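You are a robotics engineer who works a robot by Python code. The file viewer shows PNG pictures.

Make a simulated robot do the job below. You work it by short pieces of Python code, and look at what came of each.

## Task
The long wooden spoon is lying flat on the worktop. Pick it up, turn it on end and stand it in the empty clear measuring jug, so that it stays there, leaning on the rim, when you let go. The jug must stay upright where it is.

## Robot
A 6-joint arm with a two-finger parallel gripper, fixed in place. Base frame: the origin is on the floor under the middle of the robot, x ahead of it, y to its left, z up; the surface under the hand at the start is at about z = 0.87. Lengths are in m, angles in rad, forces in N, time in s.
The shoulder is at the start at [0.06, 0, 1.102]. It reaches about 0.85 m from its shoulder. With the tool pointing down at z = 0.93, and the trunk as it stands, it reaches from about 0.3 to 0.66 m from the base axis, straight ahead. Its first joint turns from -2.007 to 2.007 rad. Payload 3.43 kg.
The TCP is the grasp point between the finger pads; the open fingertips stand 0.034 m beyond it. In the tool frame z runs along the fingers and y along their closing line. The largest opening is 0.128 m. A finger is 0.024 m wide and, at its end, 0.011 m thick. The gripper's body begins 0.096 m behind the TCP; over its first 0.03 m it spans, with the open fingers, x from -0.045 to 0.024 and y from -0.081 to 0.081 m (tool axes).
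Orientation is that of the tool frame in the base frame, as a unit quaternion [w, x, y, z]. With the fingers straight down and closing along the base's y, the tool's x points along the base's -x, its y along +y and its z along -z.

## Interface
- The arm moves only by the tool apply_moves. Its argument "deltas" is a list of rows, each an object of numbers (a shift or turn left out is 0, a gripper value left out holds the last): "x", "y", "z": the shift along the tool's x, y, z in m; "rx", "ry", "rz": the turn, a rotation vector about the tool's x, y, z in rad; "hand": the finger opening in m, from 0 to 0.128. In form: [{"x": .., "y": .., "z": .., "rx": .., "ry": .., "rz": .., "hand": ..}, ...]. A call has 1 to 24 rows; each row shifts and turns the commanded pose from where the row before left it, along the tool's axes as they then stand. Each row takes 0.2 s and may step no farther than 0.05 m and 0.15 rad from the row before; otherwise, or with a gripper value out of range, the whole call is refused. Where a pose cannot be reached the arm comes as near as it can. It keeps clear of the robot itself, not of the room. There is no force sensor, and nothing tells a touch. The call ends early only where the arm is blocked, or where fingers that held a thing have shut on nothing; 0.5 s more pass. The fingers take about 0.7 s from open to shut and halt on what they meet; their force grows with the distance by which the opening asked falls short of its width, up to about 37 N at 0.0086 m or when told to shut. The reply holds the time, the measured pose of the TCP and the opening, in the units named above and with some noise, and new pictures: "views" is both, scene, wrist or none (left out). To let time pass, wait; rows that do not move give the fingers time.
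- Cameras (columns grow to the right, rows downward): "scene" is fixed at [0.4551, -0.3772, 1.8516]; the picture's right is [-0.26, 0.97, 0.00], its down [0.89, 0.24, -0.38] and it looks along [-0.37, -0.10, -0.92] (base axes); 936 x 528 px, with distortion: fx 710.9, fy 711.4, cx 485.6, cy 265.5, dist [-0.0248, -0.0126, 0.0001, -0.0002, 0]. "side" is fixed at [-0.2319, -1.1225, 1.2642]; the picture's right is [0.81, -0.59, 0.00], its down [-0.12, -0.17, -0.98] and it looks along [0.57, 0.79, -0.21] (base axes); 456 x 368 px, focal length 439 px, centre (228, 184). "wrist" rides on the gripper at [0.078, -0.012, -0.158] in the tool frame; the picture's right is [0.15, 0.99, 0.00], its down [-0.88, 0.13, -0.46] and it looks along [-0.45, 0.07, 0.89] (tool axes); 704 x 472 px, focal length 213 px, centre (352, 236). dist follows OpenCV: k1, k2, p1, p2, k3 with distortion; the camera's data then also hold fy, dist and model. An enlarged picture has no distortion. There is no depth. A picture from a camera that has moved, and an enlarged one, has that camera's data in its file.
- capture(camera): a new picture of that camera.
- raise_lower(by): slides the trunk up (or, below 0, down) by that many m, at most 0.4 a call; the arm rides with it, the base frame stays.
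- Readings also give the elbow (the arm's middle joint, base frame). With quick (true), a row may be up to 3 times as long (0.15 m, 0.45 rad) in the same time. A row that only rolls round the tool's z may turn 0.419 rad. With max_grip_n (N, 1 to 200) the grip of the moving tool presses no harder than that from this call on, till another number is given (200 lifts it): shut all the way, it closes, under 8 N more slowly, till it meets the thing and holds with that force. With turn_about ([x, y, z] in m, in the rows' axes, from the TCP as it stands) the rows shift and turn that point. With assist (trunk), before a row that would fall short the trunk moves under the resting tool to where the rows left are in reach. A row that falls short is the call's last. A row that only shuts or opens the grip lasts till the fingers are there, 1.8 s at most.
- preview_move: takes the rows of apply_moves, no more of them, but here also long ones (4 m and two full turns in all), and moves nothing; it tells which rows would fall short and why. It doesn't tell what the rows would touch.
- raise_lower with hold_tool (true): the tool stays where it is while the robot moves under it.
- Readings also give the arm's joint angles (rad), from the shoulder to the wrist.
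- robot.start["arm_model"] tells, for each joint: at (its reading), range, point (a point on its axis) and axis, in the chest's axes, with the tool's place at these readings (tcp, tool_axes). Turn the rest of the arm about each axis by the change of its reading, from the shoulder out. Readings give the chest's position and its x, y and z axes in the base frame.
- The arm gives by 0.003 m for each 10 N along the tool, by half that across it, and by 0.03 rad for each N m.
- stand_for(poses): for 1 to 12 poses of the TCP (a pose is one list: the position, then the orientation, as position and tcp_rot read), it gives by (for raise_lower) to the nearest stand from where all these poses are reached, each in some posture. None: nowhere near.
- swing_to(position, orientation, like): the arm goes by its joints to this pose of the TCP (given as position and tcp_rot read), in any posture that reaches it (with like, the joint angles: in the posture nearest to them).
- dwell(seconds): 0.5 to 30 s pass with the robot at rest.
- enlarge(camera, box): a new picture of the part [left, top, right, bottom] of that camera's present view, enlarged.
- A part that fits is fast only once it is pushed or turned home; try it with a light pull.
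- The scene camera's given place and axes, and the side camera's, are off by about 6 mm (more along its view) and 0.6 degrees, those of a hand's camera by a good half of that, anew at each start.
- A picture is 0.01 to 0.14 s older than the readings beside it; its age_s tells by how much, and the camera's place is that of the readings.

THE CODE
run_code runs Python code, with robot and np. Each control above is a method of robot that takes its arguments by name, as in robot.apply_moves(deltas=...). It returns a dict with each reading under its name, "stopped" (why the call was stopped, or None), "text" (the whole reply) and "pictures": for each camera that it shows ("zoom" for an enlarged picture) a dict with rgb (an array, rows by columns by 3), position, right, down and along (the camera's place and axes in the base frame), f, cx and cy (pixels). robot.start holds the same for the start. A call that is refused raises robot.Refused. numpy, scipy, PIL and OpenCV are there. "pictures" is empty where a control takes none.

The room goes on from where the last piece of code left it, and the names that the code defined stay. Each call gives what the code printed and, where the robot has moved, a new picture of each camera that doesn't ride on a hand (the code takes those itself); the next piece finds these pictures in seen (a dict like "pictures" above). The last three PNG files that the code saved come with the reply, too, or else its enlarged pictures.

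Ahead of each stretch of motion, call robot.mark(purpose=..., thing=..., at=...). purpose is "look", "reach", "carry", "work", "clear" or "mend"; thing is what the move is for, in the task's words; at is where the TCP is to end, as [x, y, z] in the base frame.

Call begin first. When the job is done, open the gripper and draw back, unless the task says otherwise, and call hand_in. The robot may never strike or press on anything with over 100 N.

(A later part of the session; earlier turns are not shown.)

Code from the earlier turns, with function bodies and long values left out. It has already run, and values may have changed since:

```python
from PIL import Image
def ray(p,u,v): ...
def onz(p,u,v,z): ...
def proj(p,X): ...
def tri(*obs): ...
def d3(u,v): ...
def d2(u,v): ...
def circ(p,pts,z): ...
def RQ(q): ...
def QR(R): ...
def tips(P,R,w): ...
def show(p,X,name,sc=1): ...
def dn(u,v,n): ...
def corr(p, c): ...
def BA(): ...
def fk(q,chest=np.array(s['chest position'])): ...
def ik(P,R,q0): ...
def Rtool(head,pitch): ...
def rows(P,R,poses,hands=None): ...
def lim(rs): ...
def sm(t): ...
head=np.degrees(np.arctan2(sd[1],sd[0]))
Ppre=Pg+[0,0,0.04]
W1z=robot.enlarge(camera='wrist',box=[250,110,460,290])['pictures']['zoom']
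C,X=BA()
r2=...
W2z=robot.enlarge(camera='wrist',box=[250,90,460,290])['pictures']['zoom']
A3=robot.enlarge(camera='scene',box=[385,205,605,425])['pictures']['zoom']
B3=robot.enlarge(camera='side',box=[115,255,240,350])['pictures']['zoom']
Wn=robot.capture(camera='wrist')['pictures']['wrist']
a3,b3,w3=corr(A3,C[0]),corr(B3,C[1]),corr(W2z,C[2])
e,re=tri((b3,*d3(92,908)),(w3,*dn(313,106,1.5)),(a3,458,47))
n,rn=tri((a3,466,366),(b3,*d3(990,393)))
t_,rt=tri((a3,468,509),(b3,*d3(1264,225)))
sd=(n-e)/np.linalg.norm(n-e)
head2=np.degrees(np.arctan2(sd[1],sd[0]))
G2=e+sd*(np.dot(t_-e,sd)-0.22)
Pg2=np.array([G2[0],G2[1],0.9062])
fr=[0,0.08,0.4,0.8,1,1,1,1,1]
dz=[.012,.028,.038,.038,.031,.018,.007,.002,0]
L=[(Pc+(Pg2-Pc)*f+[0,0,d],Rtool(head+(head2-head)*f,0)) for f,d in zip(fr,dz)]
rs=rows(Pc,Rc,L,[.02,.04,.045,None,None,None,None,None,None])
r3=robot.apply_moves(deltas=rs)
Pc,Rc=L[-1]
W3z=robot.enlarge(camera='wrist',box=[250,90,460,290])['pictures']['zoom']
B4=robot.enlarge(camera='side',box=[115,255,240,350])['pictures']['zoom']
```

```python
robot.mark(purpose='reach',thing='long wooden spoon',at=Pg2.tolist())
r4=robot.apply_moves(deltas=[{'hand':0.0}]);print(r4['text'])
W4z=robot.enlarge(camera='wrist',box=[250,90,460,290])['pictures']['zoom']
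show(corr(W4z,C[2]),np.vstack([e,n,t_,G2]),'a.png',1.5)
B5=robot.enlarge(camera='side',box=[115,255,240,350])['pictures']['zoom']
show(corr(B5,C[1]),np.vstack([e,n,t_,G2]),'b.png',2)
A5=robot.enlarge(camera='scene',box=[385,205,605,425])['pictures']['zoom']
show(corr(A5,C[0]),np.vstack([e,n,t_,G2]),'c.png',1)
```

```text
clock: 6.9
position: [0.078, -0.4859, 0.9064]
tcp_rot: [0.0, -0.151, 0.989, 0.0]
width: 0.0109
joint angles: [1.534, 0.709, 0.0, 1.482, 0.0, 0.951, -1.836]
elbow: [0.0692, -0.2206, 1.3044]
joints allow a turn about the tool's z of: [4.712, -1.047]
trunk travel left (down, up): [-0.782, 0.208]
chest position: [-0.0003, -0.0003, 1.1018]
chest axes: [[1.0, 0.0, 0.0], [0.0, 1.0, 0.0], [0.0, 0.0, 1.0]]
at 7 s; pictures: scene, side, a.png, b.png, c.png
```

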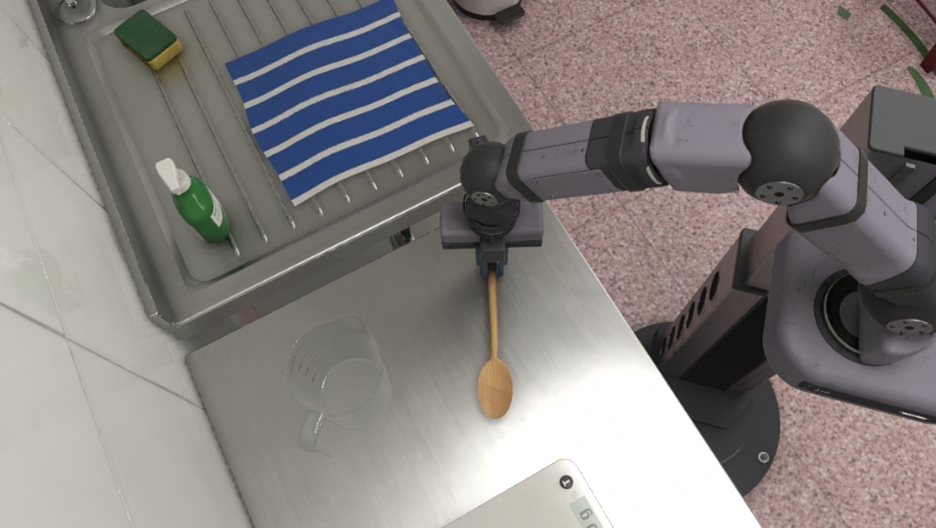

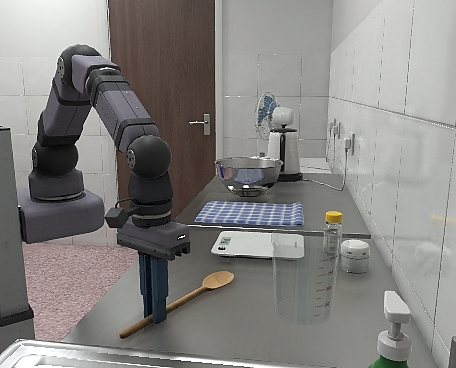

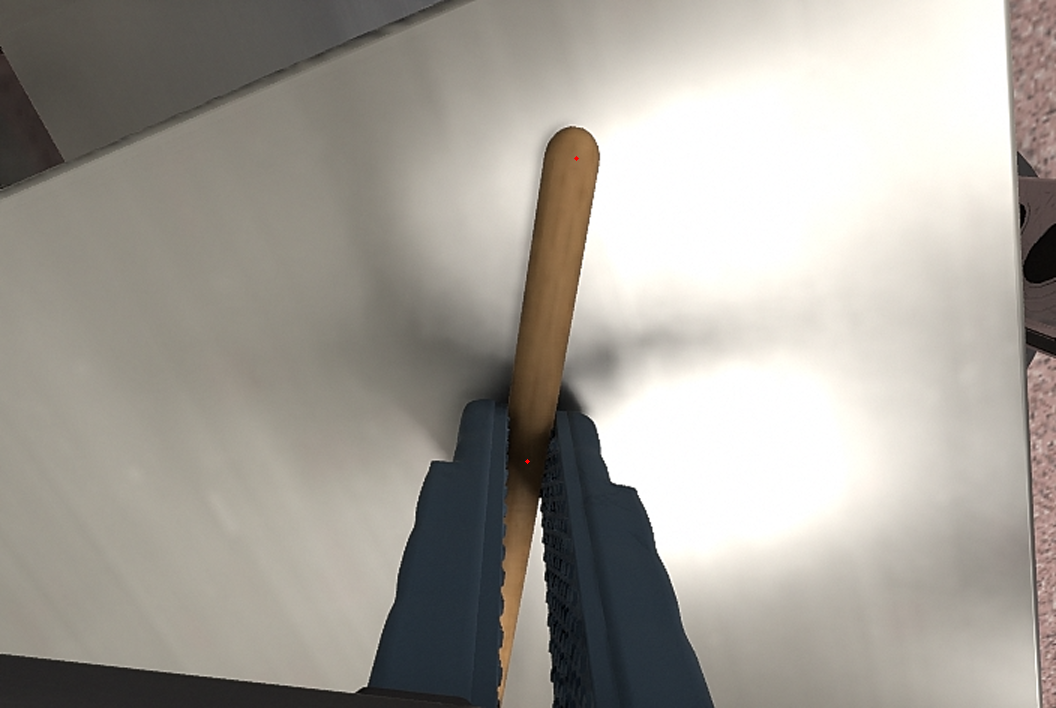

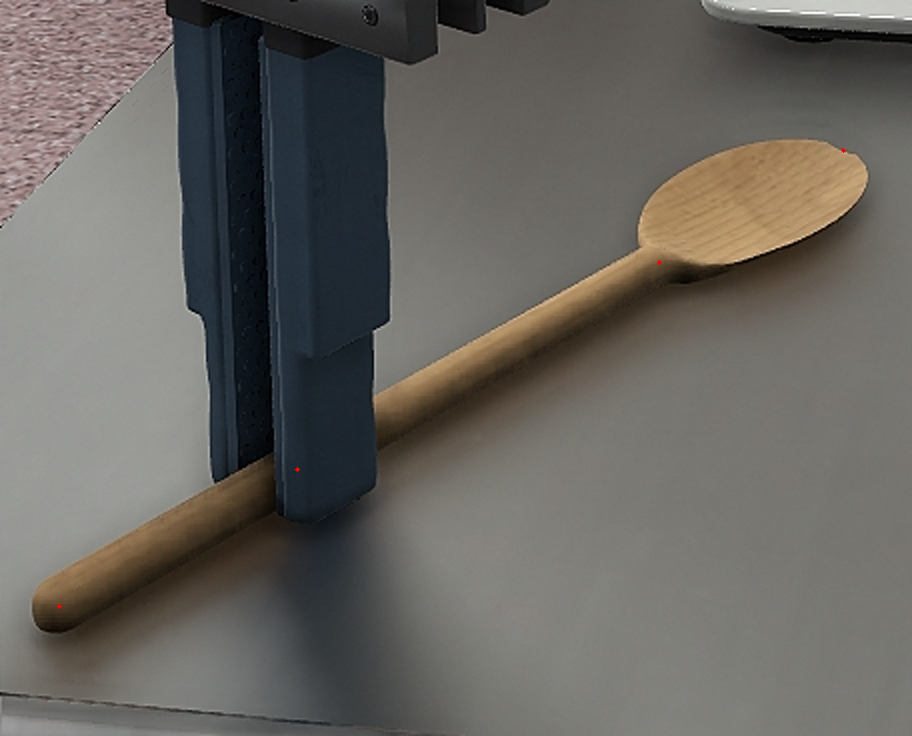

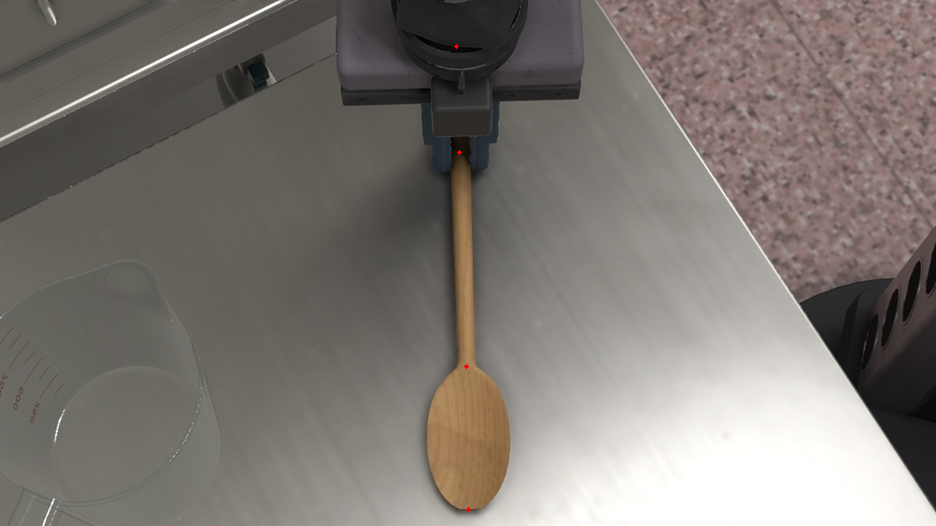

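```python
Pm,Rm=np.array(r4['position']),RQ(r4['tcp_rot'])
t_=tri((corr(A5,C[0]),469,509),(corr(B5,C[1]),*d2(842,150)))[0]
tipT=Rm.T@(t_-Pm);neckT=Rm.T@(n-Pm);endT=Rm.T@(e-Pm);print(tipT,neckT,endT)
J=np.array([0.3063,-0.6175,0.8705]);H=70;h=-Rtool(H,0)[:,0]
tip0=Pc+Rc@tipT;tip1=np.r_[(J+h*0.005)[:2],1.05]
N=20;L=[];q=np.array(r4['joint angles'])
for i in range(1,N+1):
    t=i/N;o=sm((t-.08)/.92)
    R=Rtool(head2+(H-head2)*o,82*o)
    tp=np.r_[tip0[:2]+(tip1-tip0)[:2]*sm((t-.2)/.8),tip0[2]+(1.06-tip0[2])*sm(t/.6)-0.01*sm((t-.7)/.3)]
    p=tp-R@tipT;L.append((p,R))
    S=np.array([p+R@(tipT+(endT-tipT)*k) for k in np.linspace(0,1,30)])
    cl=np.hypot(np.maximum(np.linalg.norm(S[:,:2]-J[:2],axis=1)-.07,0),np.maximum(S[:,2]-1.016,0)).min()
    q,er=ik(p,R,q);print(p.round(3),tp.round(3),round(cl,3),q.round(2),round(er,4))
rs=rows(Pc,Rc,L);print(lim(rs),robot.preview_move(deltas=rs)['text'])
```

```text
[-0.22076288 -0.0016806   0.0243764 ] [-0.1369842  -0.00092889  0.02752112] [ 0.0720625  -0.00051832  0.02904112]
[ 0.079 -0.486  0.91 ] [ 0.29  -0.422  0.885] 0.121 [ 1.53  0.7   0.    1.48  0.    0.96 -1.83] 0.0
[ 0.079 -0.487  0.92 ] [ 0.29  -0.422  0.895] 0.121 [ 1.53  0.68  0.    1.47 -0.    0.98 -1.83] 0.0
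[ 0.08  -0.489  0.939] [ 0.29  -0.422  0.91 ] 0.121 [ 1.52  0.66  0.    1.45 -0.03  1.03 -1.82] 0.0
[ 0.084 -0.495  0.967] [ 0.29  -0.422  0.928] 0.119 [ 1.49  0.63  0.    1.4  -0.07  1.09 -1.8 ] 0.0
[ 0.09  -0.504  1.001] [ 0.29  -0.425  0.949] 0.115 [ 1.45  0.61  0.    1.32 -0.13  1.18 -1.78] 0.0
[ 0.099 -0.518  1.04 ] [ 0.291 -0.431  0.971] 0.106 [ 1.4   0.62 -0.    1.19 -0.21  1.28 -1.78] 0.0
[ 0.111 -0.535  1.081] [ 0.292 -0.44   0.993] 0.094 [ 1.34  0.65  0.    1.02 -0.29  1.4  -1.79] 0.0
[ 0.128 -0.553  1.122] [ 0.293 -0.452  1.014] 0.081 [ 1.28  0.73  0.    0.79 -0.38  1.52 -1.84] 0.0
[ 0.147 -0.572  1.161] [ 0.294 -0.467  1.032] 0.075 [ 1.21  0.88  0.    0.42 -0.49  1.68 -1.94] 0.0
[ 0.169 -0.588  1.195] [ 0.296 -0.483  1.047] 0.07 [ 1.15  0.95  0.    0.23 -0.61  1.71 -2.02] 0.0062
[ 0.192 -0.602  1.223] [ 0.297 -0.5    1.056] 0.063 [ 1.09  0.94  0.    0.23 -0.71  1.64 -2.05] 0.0098
[ 0.214 -0.612  1.243] [ 0.299 -0.518  1.06 ] 0.053 [ 1.03  0.94  0.    0.23 -0.8   1.57 -2.07] 0.0096
[ 0.236 -0.618  1.256] [ 0.301 -0.535  1.06 ] 0.046 [ 0.98  0.95  0.    0.23 -0.89  1.51 -2.07] 0.0066
[ 0.255 -0.622  1.266] [ 0.302 -0.553  1.06 ] 0.044 [ 0.94  0.97  0.    0.23 -0.97  1.44 -2.07] 0.0022
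[ 0.271 -0.623  1.272] [ 0.304 -0.569  1.059] 0.043 [ 0.91  0.82  0.    0.55 -1.08  1.29 -1.91] 0.0
[ 0.284 -0.622  1.275] [ 0.305 -0.583  1.057] 0.041 [ 0.89  0.73  0.    0.78 -1.2   1.18 -1.77] 0.0
[ 0.293 -0.621  1.275] [ 0.306 -0.595  1.055] 0.039 [ 0.88  0.68  0.    0.93 -1.32  1.11 -1.65] 0.0
[ 0.299 -0.62   1.274] [ 0.307 -0.605  1.053] 0.037 [ 0.87  0.65  0.    1.03 -1.42  1.07 -1.55] 0.0
[ 0.303 -0.619  1.273] [ 0.308 -0.611  1.051] 0.035 [ 0.86  0.63  0.    1.09 -1.48  1.05 -1.48] 0.0
[ 0.304 -0.618  1.272] [ 0.308 -0.613  1.05 ] 0.034 [ 0.86  0.62  0.    1.11 -1.5   1.04 -1.46] 0.0
(np.float64(0.0478339338843004), np.float64(0.13842113831595432)) would fall short: row 10, 11 (row 10: the arm is stretched; short by 0.033 m and 0.105 rad; another posture of the arm reaches the last pose; with assist the robot looks for a place from which the rows are in reach)
at 7 s; pictures: scene, side
```

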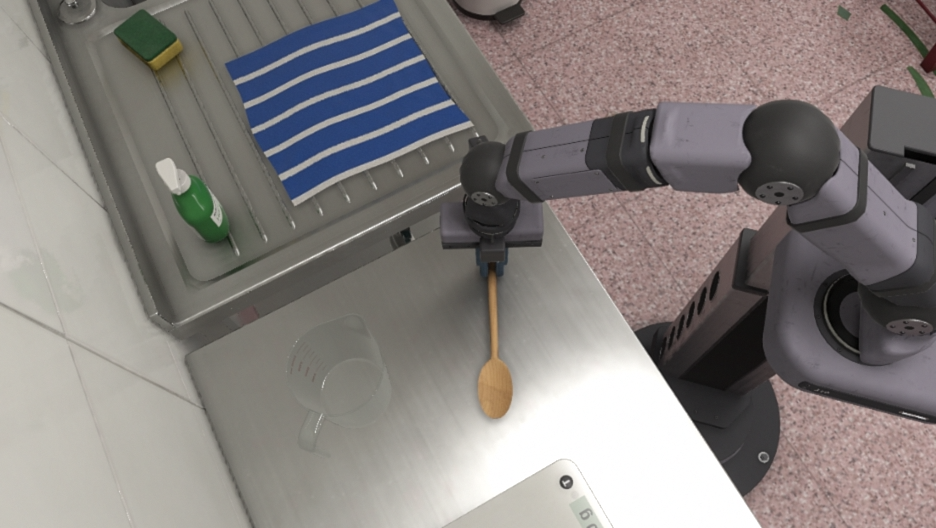

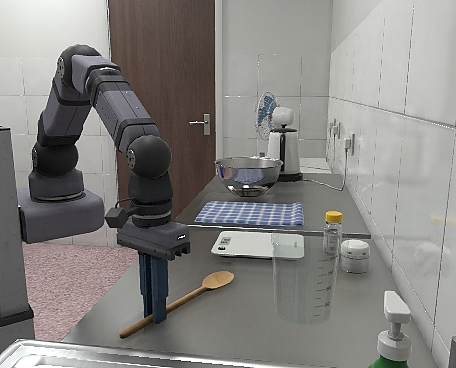

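```python
R1=Rtool(H,82);P1=tip1-R1@tipT
N=20;L=[];q=np.array(r4['joint angles'])
for i in range(1,N+1):
    t=i/N;o=sm((t-.08)/.92)
    R=Rtool(head2+(H-head2)*o,82*o)
    p=Pc+(P1-Pc)*np.array([sm((t-.1)/.9),sm((t-.3)/.7),sm(t/.85)]);L.append((p,R));tp=p+R@tipT
    S=np.array([p+R@(tipT+(endT-tipT)*k) for k in np.linspace(0,1,30)])
    cl=np.hypot(np.maximum(np.linalg.norm(S[:,:2]-J[:2],axis=1)-.07,0),np.maximum(S[:,2]-1.016,0)).min()
    q,er=ik(p,R,q);print(p.round(3),tp.round(3),round(cl,3),q.round(2),round(er,4))
rs=rows(Pc,Rc,L);print(lim(rs),robot.preview_move(deltas=rs)['text'])
```

```text
[ 0.079 -0.486  0.91 ] [ 0.29  -0.422  0.885] 0.121 [ 1.53  0.7   0.    1.48  0.    0.96 -1.83] 0.0
[ 0.079 -0.486  0.92 ] [ 0.29  -0.422  0.895] 0.121 [ 1.53  0.68  0.    1.47 -0.    0.98 -1.83] 0.0
[ 0.081 -0.486  0.936] [ 0.291 -0.419  0.907] 0.123 [ 1.52  0.65  0.    1.47 -0.03  1.01 -1.82] 0.0
[ 0.087 -0.486  0.957] [ 0.293 -0.414  0.918] 0.126 [ 1.48  0.62  0.    1.46 -0.07  1.05 -1.79] 0.0
[ 0.096 -0.486  0.983] [ 0.296 -0.407  0.93 ] 0.129 [ 1.43  0.57  0.    1.45 -0.14  1.09 -1.75] 0.0
[ 0.107 -0.486  1.011] [ 0.3   -0.399  0.942] 0.131 [ 1.37  0.53  0.    1.43 -0.22  1.14 -1.72] 0.0
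[ 0.121 -0.488  1.041] [ 0.302 -0.393  0.953] 0.13 [ 1.3   0.5   0.    1.4  -0.31  1.19 -1.68] 0.0
[ 0.137 -0.494  1.073] [ 0.303 -0.392  0.965] 0.123 [ 1.22  0.48  0.    1.35 -0.41  1.25 -1.66] 0.0
[ 0.155 -0.502  1.105] [ 0.302 -0.397  0.976] 0.114 [ 1.15  0.48  0.    1.29 -0.52  1.3  -1.65] 0.0
[ 0.173 -0.513  1.137] [ 0.3   -0.407  0.988] 0.106 [ 1.08  0.49  0.    1.22 -0.63  1.34 -1.66] 0.0
[ 0.192 -0.525  1.167] [ 0.297 -0.423  1.001] 0.099 [ 1.01  0.5   0.    1.16 -0.74  1.36 -1.67] 0.0
[ 0.21  -0.538  1.196] [ 0.295 -0.444  1.013] 0.089 [ 0.96  0.52  0.    1.11 -0.85  1.35 -1.69] 0.0
[ 0.228 -0.552  1.221] [ 0.293 -0.469  1.025] 0.074 [ 0.92  0.54  0.    1.07 -0.96  1.32 -1.7 ] 0.0
[ 0.246 -0.566  1.242] [ 0.293 -0.497  1.036] 0.055 [ 0.89  0.55  0.    1.05 -1.06  1.28 -1.7 ] 0.0
[ 0.262 -0.58   1.258] [ 0.294 -0.526  1.045] 0.037 [ 0.87  0.57  0.    1.05 -1.16  1.22 -1.67] 0.0
[ 0.276 -0.592  1.268] [ 0.297 -0.553  1.051] 0.035 [ 0.86  0.58  0.    1.06 -1.26  1.17 -1.63] 0.0
[ 0.287 -0.603  1.272] [ 0.301 -0.577  1.052] 0.036 [ 0.86  0.59  0.    1.08 -1.35  1.11 -1.57] 0.0
[ 0.296 -0.611  1.272] [ 0.304 -0.596  1.051] 0.035 [ 0.86  0.61  0.    1.1  -1.43  1.07 -1.51] 0.0
[ 0.302 -0.616  1.272] [ 0.307 -0.608  1.05 ] 0.034 [ 0.86  0.62  0.    1.11 -1.49  1.05 -1.47] 0.0
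[ 0.304 -0.618  1.272] [ 0.308 -0.613  1.05 ] 0.034 [ 0.86  0.62  0.    1.11 -1.5   1.04 -1.46] 0.0
(np.float64(0.03815035838215897), np.float64(0.13842113831595432)) every row is in reach
at 7 s; pictures: scene, side
```

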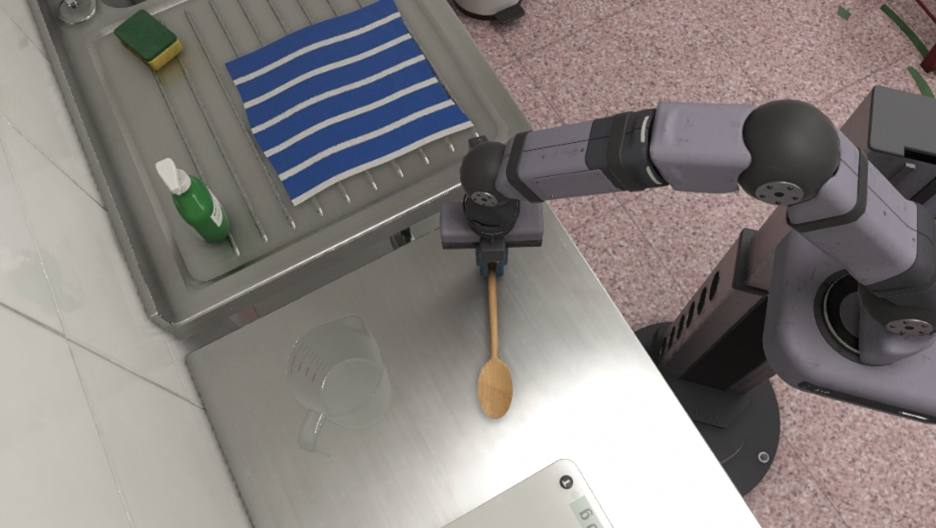

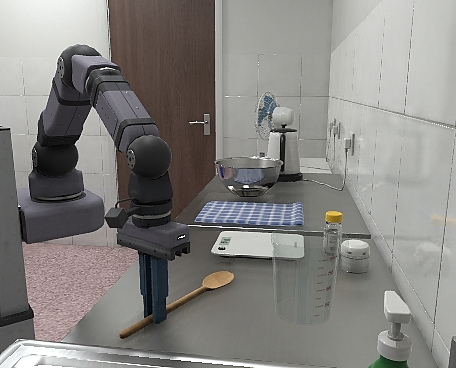

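```python
robot.mark(purpose='carry',thing='long wooden spoon',at=P1.tolist())
r5=robot.apply_moves(deltas=rs);print(r5['text'])
Pc,Rc=L[-1]
Pm,Rm=np.array(r5['position']),RQ(r5['tcp_rot'])
def spts(P,R): return np.array([P+R@v for v in (tipT,neckT,endT)])
an=np.linspace(0,2*np.pi,16,endpoint=False)
def jug(): return np.vstack([np.c_[J[0]+r*np.cos(an),J[1]+r*np.sin(an),np.full(16,z)] for r,z in ((.0593,1.0155),(.0502,.871))])
W5=robot.enlarge(camera='wrist',box=[250,90,460,290])['pictures']['zoom']
show(corr(W5,C[2]),spts(Pm,Rm),'a.png',1.5)
B6=robot.enlarge(camera='side',box=[185,140,425,335])['pictures']['zoom']
show(corr(B6,C[1]),np.vstack([spts(Pm,Rm),jug()]),'b.png',3)
A6=robot.enlarge(camera='scene',box=[220,300,440,470])['pictures']['zoom']
show(corr(A6,C[0]),np.vstack([spts(Pm,Rm),jug()]),'c.png',1.5)
```

```text
clock: 11.3
position: [0.3038, -0.6189, 1.2711]
tcp_rot: [-0.536, -0.433, 0.62, -0.375]
width: 0.0109
joint angles: [0.864, 0.625, 0.0, 1.108, -1.497, 1.042, -1.466]
elbow: [0.191, -0.1539, 1.3228]
joints allow a turn about the tool's z of: [4.363, -1.571]
trunk travel left (down, up): [-0.782, 0.208]
chest position: [-0.0001, -0.0004, 1.1018]
chest axes: [[1.0, 0.0, -0.0002], [0.0, 1.0, 0.0001], [0.0002, -0.0001, 1.0]]
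at 11 s; pictures: scene, side, a.png, b.png, c.png
```

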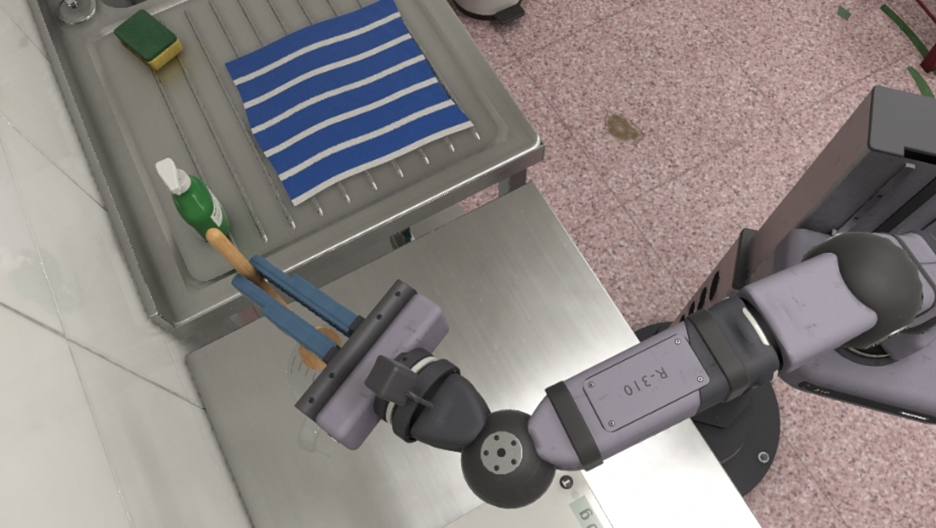

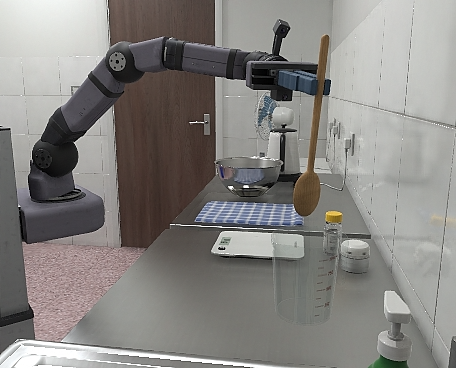

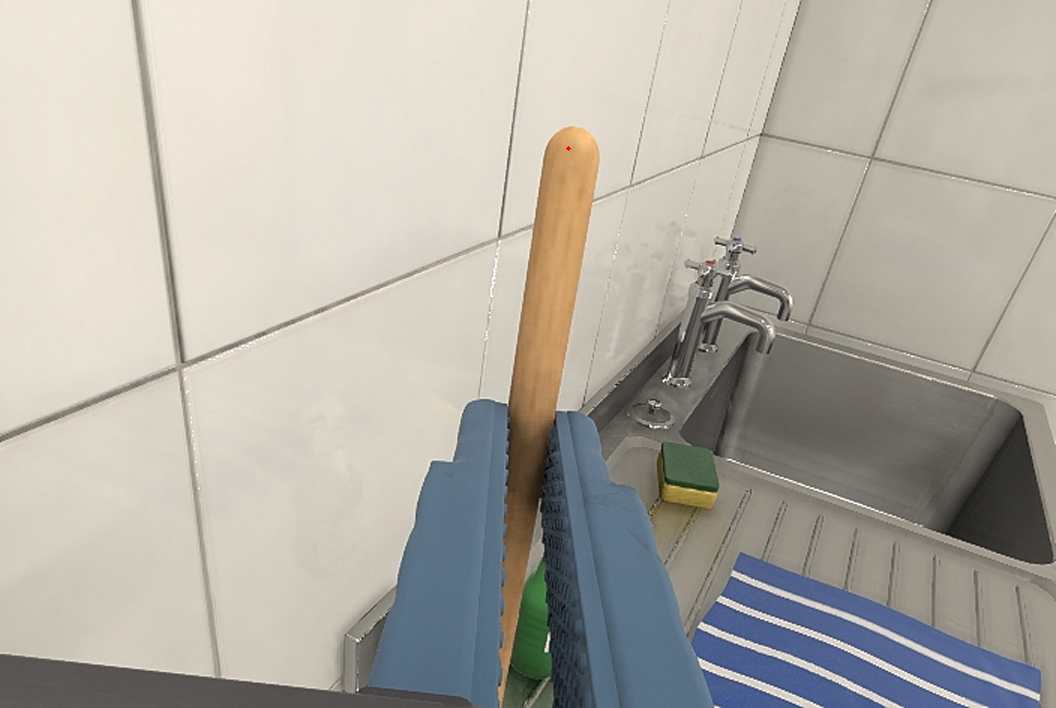

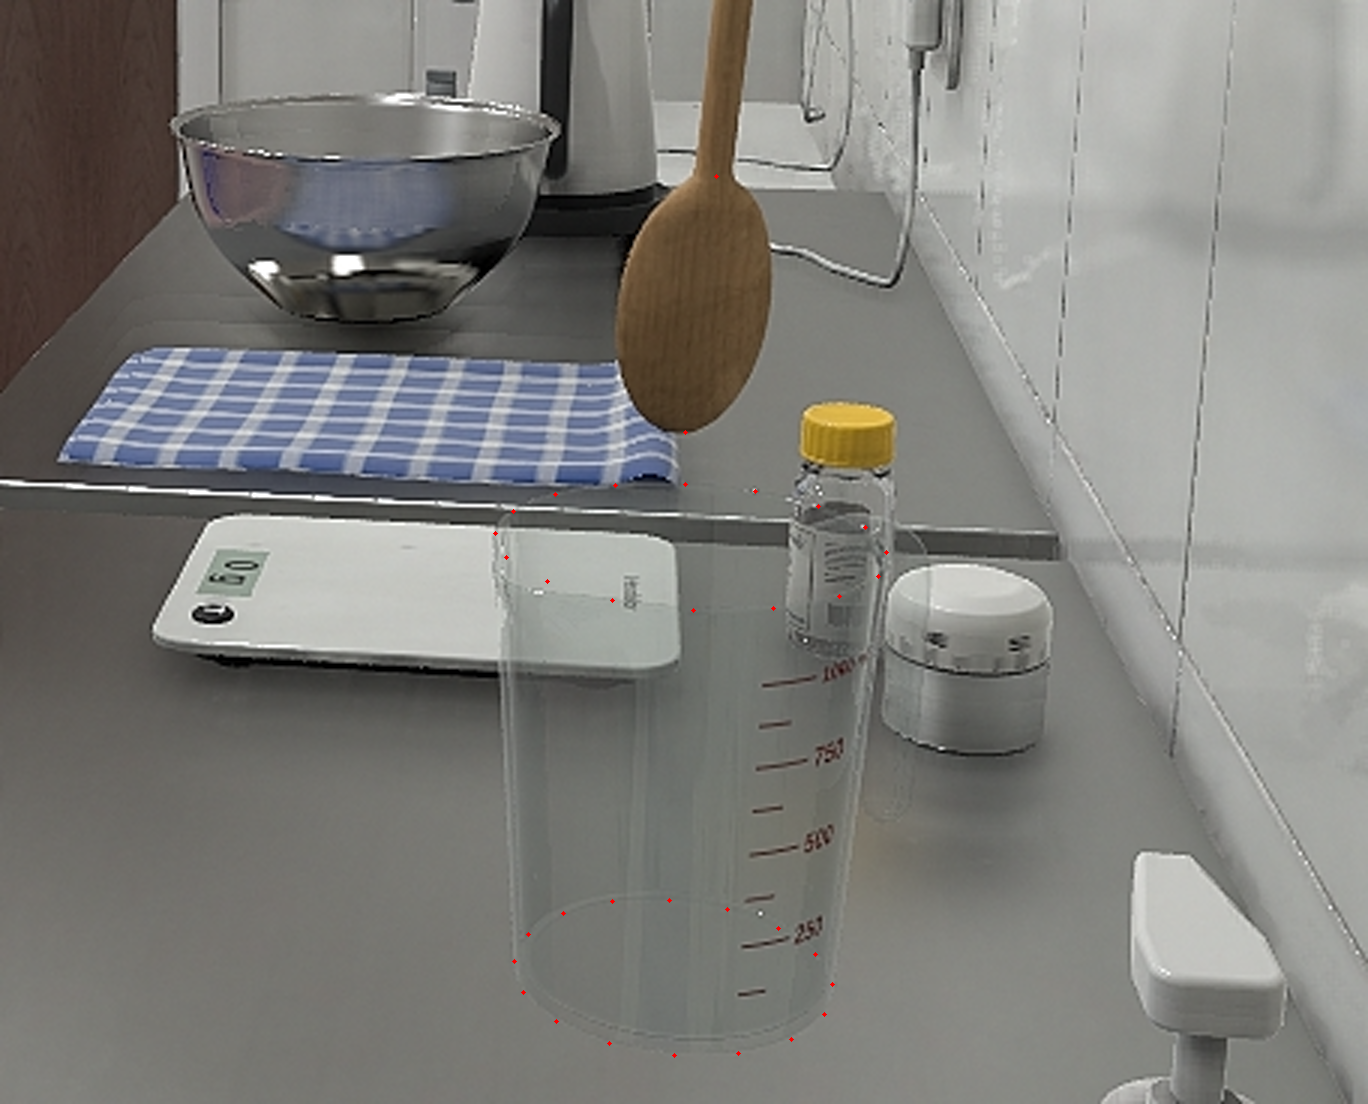

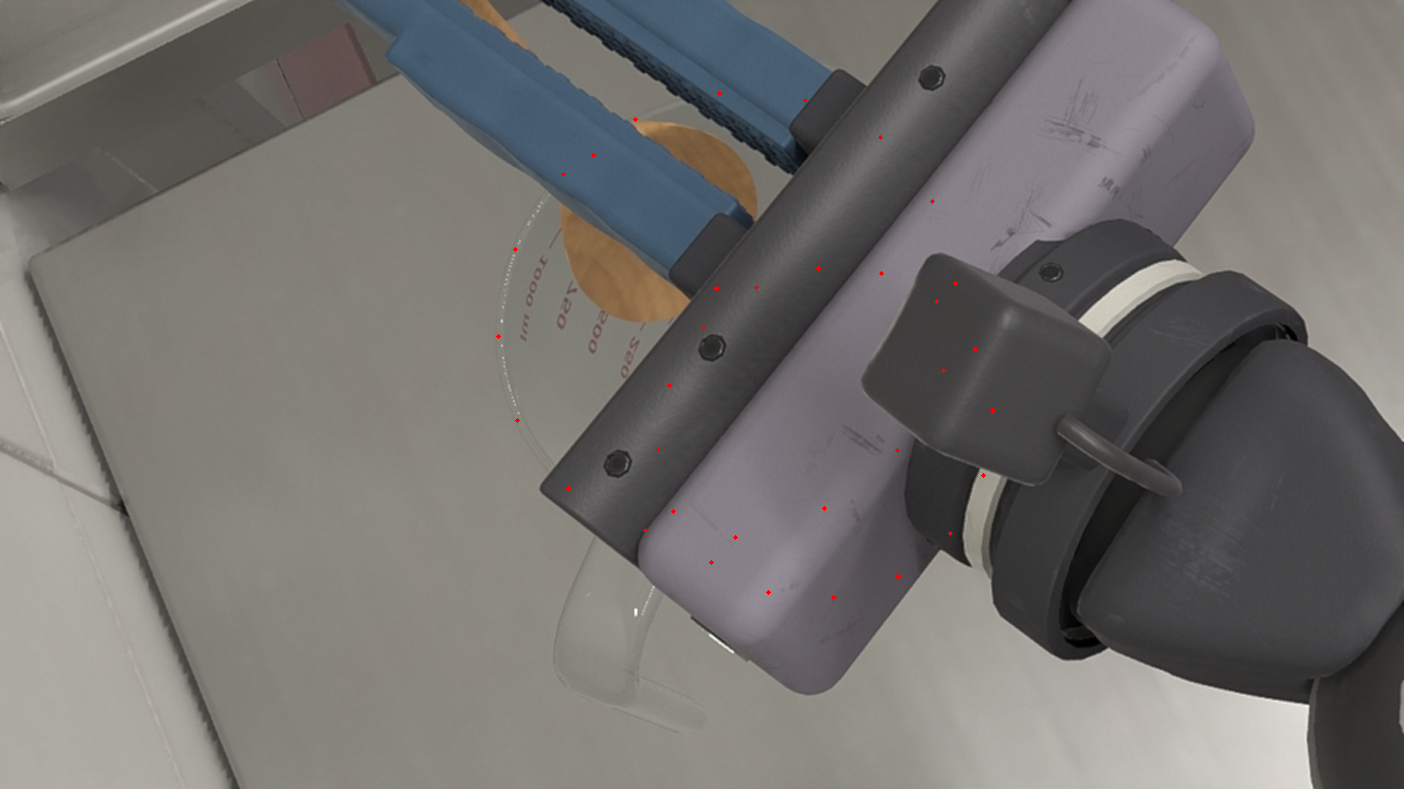

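```python
tip2=np.r_[(J+h*0.0425)[:2],0.878];pf=58.2
N=16;L=[];q=np.array(r5['joint angles']);ok=True
for i in range(1,N+1):
    t=i/N;o=sm((t-.15)/.85)
    R=Rtool(H,82+(pf-82)*o)
    tp=np.r_[tip1[:2]+(tip2-tip1)[:2]*sm((t-.1)/.85),tip1[2]+(tip2[2]-tip1[2])*sm(t/.95)]
    p=tp-R@tipT;L.append((p,R))
    rimp=np.r_[(J-h*.0565)[:2],1.0155];v=R.T@(rimp-p)
    q,er=ik(p,R,q);print(p.round(3),tp.round(3),'rim gap',round(v[2]-.034,4),q.round(2),round(er,4));ok&=v[2]-.034>0
rs=rows(Pc,Rc,L);pv=robot.preview_move(deltas=rs)['text'];print(lim(rs),pv)
if ok and 'every row is in reach' in pv:
    robot.mark(purpose='carry',thing='long wooden spoon',at=L[-1][0].tolist())
    r6=robot.apply_moves(deltas=rs);print(r6['text'])
    Pc,Rc=L[-1]
    Pm,Rm=np.array(r6['position']),RQ(r6['tcp_rot'])
    W6=robot.enlarge(camera='wrist',box=[250,90,460,290])['pictures']['zoom']
    show(corr(W6,C[2]),spts(Pm,Rm),'a.png',1.5)
    B7=robot.enlarge(camera='side',box=[250,215,370,335])['pictures']['zoom']
    show(corr(B7,C[1]),np.vstack([spts(Pm,Rm),jug()]),'b.png',3)
    A7=robot.enlarge(camera='scene',box=[220,280,440,450])['pictures']['zoom']
    show(corr(A7,C[0]),np.vstack([spts(Pm,Rm),jug()]),'c.png',1.5)
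```

```text
[ 0.304 -0.618  1.27 ] [ 0.308 -0.613  1.048] rim gap 0.0558 [ 0.86  0.62 -0.    1.12 -1.51  1.04 -1.45] 0.0
[ 0.304 -0.618  1.264] [ 0.308 -0.613  1.042] rim gap 0.055 [ 0.86  0.63 -0.    1.14 -1.52  1.04 -1.43] 0.0
[ 0.304 -0.618  1.255] [ 0.308 -0.612  1.033] rim gap 0.0548 [ 0.86  0.63 -0.    1.16 -1.53  1.04 -1.4 ] 0.0
[ 0.304 -0.619  1.242] [ 0.309 -0.61   1.021] rim gap 0.055 [ 0.86  0.64 -0.    1.18 -1.53  1.04 -1.38] 0.0
[ 0.303 -0.621  1.228] [ 0.31  -0.607  1.006] rim gap 0.055 [ 0.87  0.65 -0.    1.19 -1.52  1.02 -1.37] 0.0
[ 0.302 -0.625  1.212] [ 0.311 -0.604  0.991] rim gap 0.0543 [ 0.88  0.66 -0.    1.19 -1.49  1.01 -1.37] 0.0
[ 0.3   -0.629  1.194] [ 0.312 -0.601  0.974] rim gap 0.0524 [ 0.89  0.68 -0.    1.18 -1.46  0.99 -1.38] 0.0
[ 0.298 -0.634  1.176] [ 0.314 -0.597  0.957] rim gap 0.0488 [ 0.9   0.71 -0.    1.17 -1.42  0.97 -1.4 ] 0.0
[ 0.297 -0.639  1.157] [ 0.315 -0.593  0.941] rim gap 0.0435 [ 0.92  0.73 -0.    1.15 -1.37  0.94 -1.43] 0.0
[ 0.295 -0.645  1.138] [ 0.317 -0.589  0.925] rim gap 0.0368 [ 0.93  0.76 -0.    1.12 -1.32  0.92 -1.46] 0.0
[ 0.293 -0.65   1.121] [ 0.318 -0.586  0.91 ] rim gap 0.029 [ 0.95  0.79 -0.    1.09 -1.27  0.91 -1.5 ] 0.0
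[ 0.291 -0.655  1.106] [ 0.319 -0.582  0.898] rim gap 0.0208 [ 0.97  0.82 -0.    1.06 -1.21  0.89 -1.54] 0.0
[ 0.289 -0.659  1.093] [ 0.32  -0.58   0.888] rim gap 0.0132 [ 0.98  0.85 -0.    1.03 -1.16  0.88 -1.58] 0.0
[ 0.288 -0.663  1.084] [ 0.321 -0.578  0.881] rim gap 0.007 [ 0.99  0.87 -0.    1.   -1.12  0.88 -1.62] 0.0
[ 0.287 -0.666  1.079] [ 0.321 -0.578  0.878] rim gap 0.0032 [ 1.    0.89 -0.    0.97 -1.09  0.88 -1.65] 0.0
[ 0.287 -0.667  1.078] [ 0.321 -0.578  0.878] rim gap 0.0021 [ 1.    0.89 -0.    0.96 -1.08  0.88 -1.66] 0.0
(np.float64(0.01961175493851063), np.float64(0.04564315307037542)) every row is in reach
clock: 15.0
position: [0.2864, -0.6678, 1.0781]
tcp_rot: [-0.398, -0.502, 0.716, -0.277]
width: 0.0108
joint angles: [1.002, 0.895, 0.0, 0.953, -1.073, 0.876, -1.672]
elbow: [0.1967, -0.2152, 1.2588]
joints allow a turn about the tool's z of: [4.538, -1.222]
trunk travel left (down, up): [-0.782, 0.208]
chest position: [-0.0004, -0.0003, 1.1018]
chest axes: [[1.0, 0.0, 0.0001], [0.0, 1.0, 0.0], [-0.0001, 0.0, 1.0]]
at 15 s; pictures: scene, side, a.png, b.png, c.png
```

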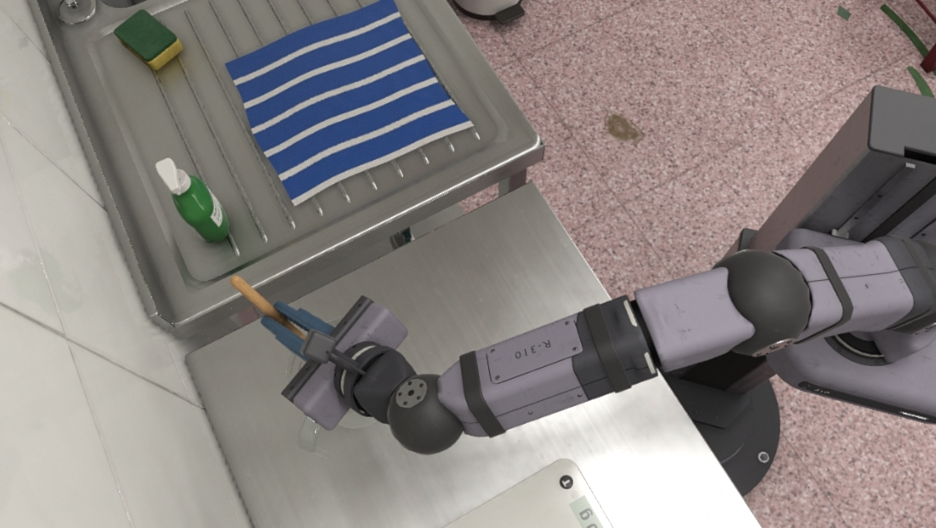

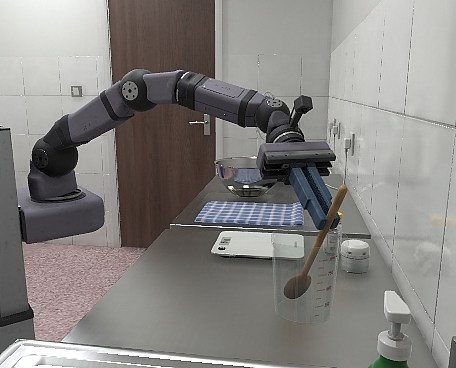

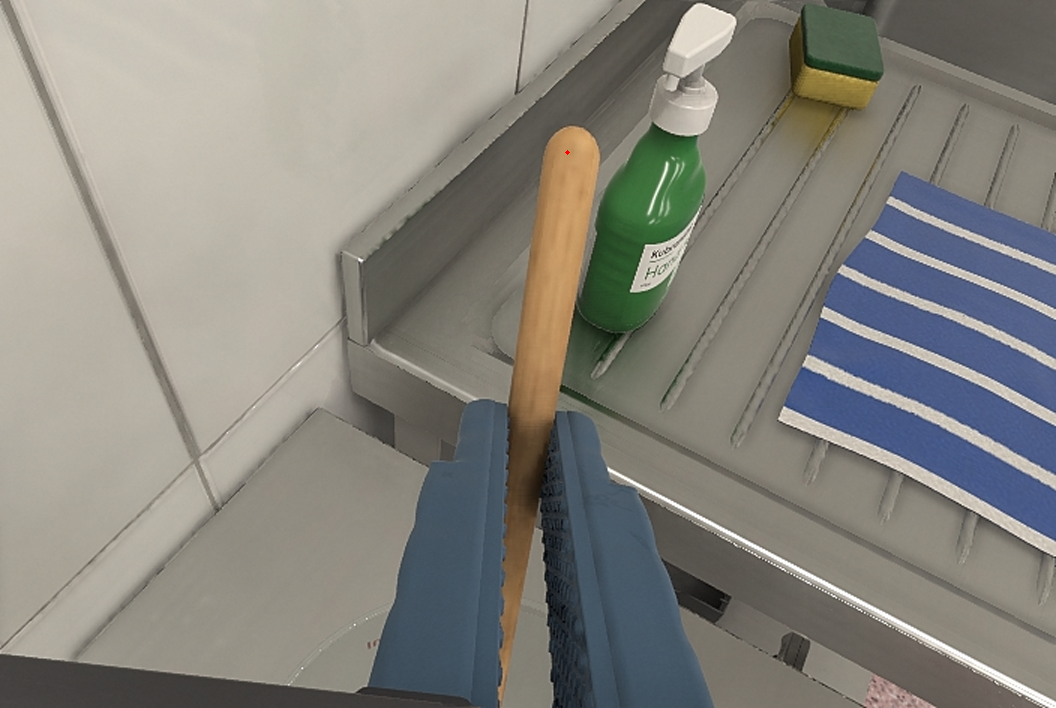

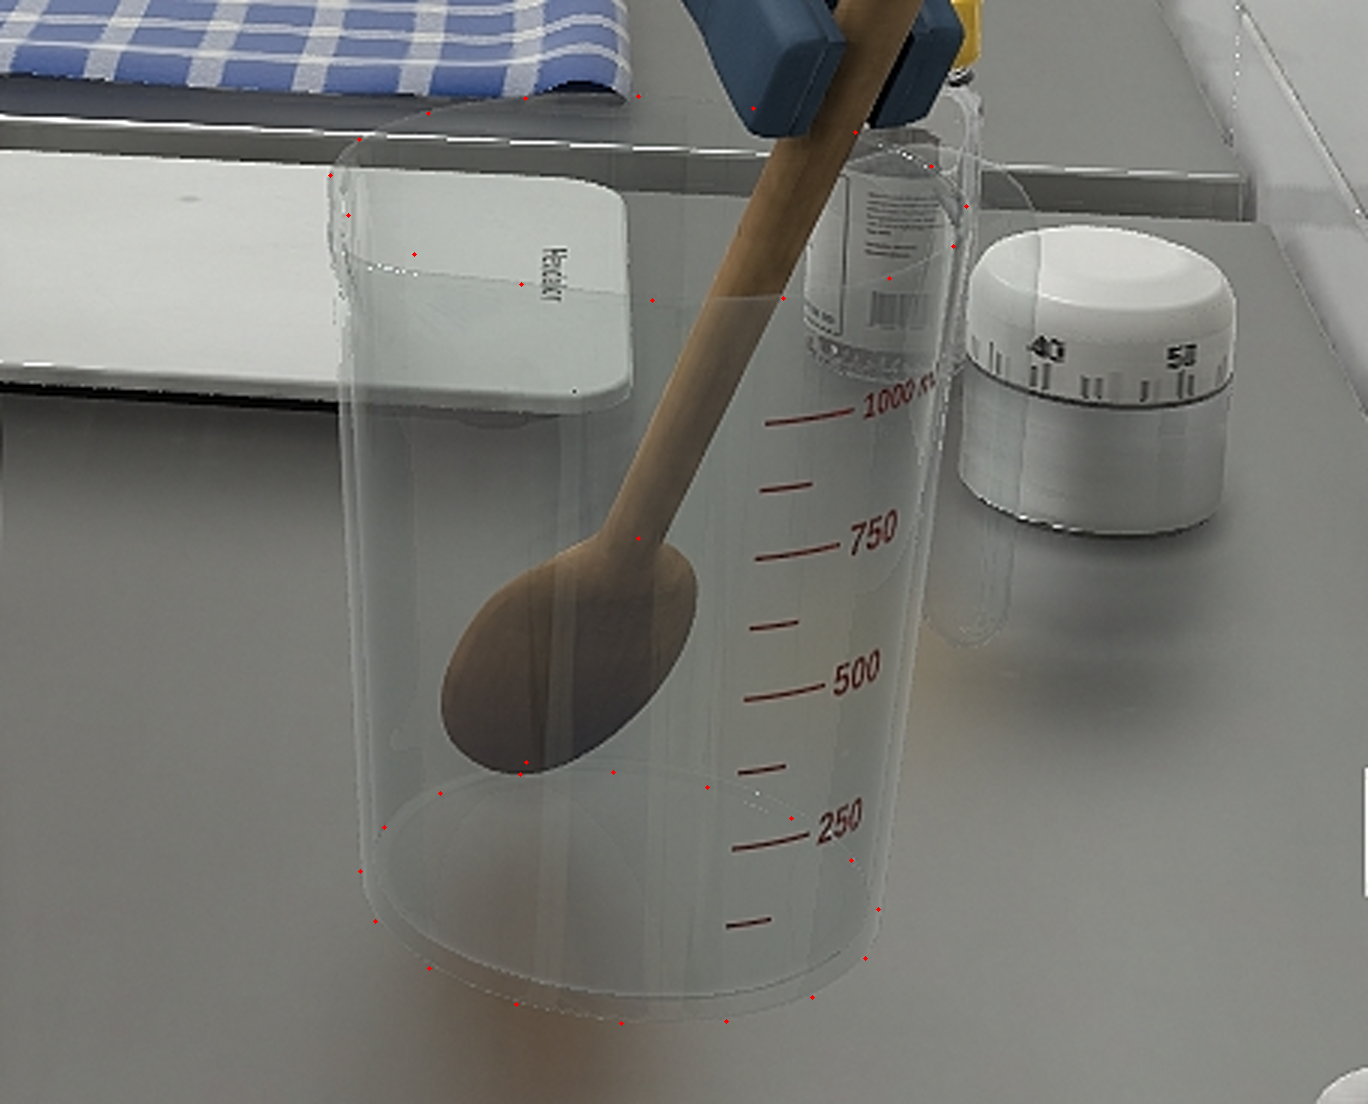

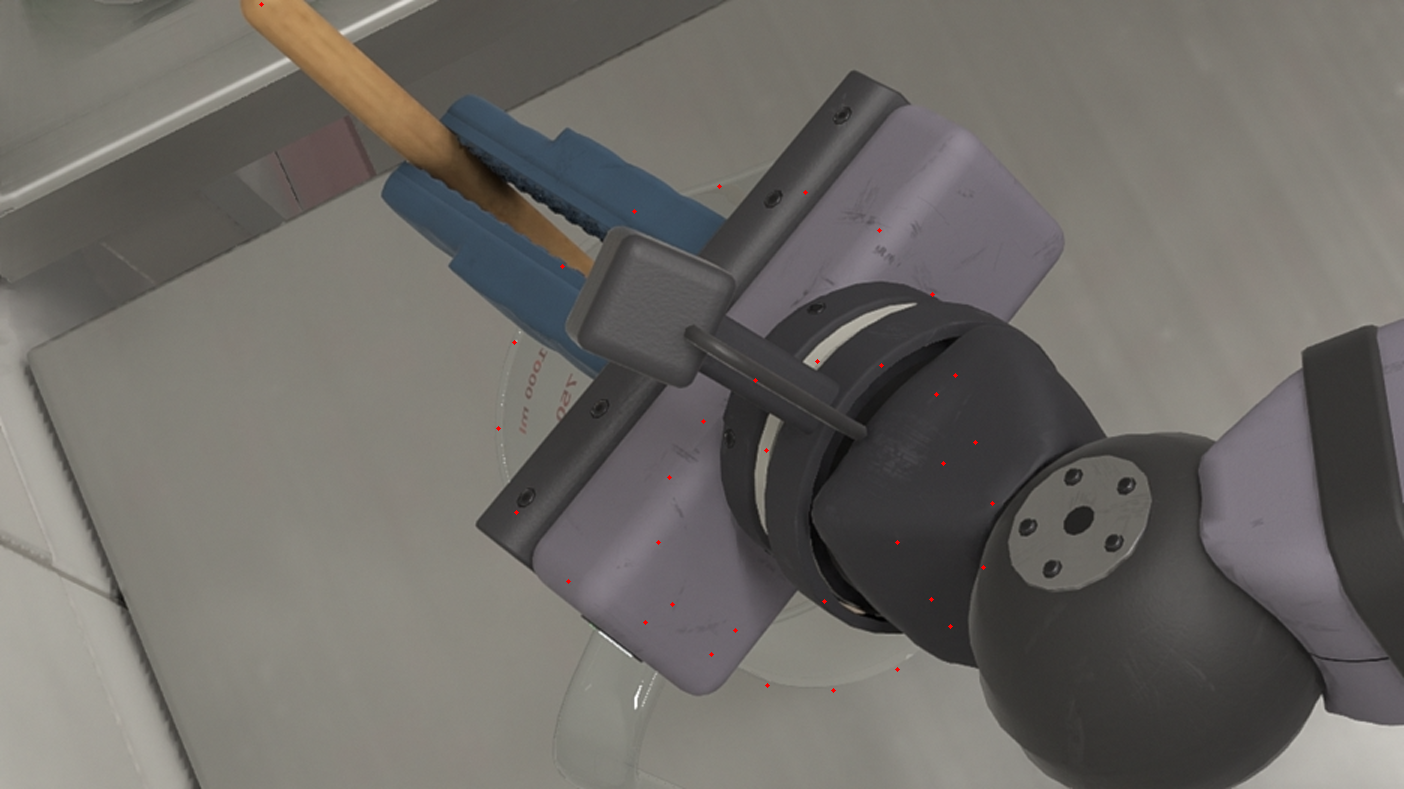

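```python
Pn=Pc-[0,0,0.002]
robot.mark(purpose='carry',thing='long wooden spoon',at=Pn.tolist())
r7=robot.apply_moves(deltas=rows(Pc,Rc,[(Pn,Rc)]));Pc=Pn
Pend=Pc-Rc[:,2]*0.14+[0,0,0.04]
robot.mark(purpose='clear',thing='long wooden spoon',at=Pend.tolist())
r8=robot.apply_moves(deltas=[{'hand':0.018},{'hand':0.028},{'hand':0.045}]);print(r8['text'])
W7=robot.enlarge(camera='wrist',box=[250,90,460,290])['pictures']['zoom']
show(corr(W7,C[2]),spts(Pc,Rc),'a.png',1.5)
B8=robot.enlarge(camera='side',box=[225,175,400,335])['pictures']['zoom']
show(corr(B8,C[1]),np.vstack([spts(Pc,Rc),jug()]),'b.png',3)
```

```text
clock: 16.4
position: [0.2872, -0.6665, 1.0763]
tcp_rot: [-0.398, -0.502, 0.716, -0.279]
width: 0.0449
joint angles: [1.002, 0.897, 0.0, 0.956, -1.075, 0.873, -1.665]
elbow: [0.1967, -0.2152, 1.2588]
joints allow a turn about the tool's z of: [4.538, -1.222]
trunk travel left (down, up): [-0.782, 0.208]
chest position: [-0.0003, -0.0003, 1.1018]
chest axes: [[1.0, 0.0, 0.0], [0.0, 1.0, 0.0], [0.0, 0.0, 1.0]]
at 16 s; pictures: scene, side, a.png, b.png
```

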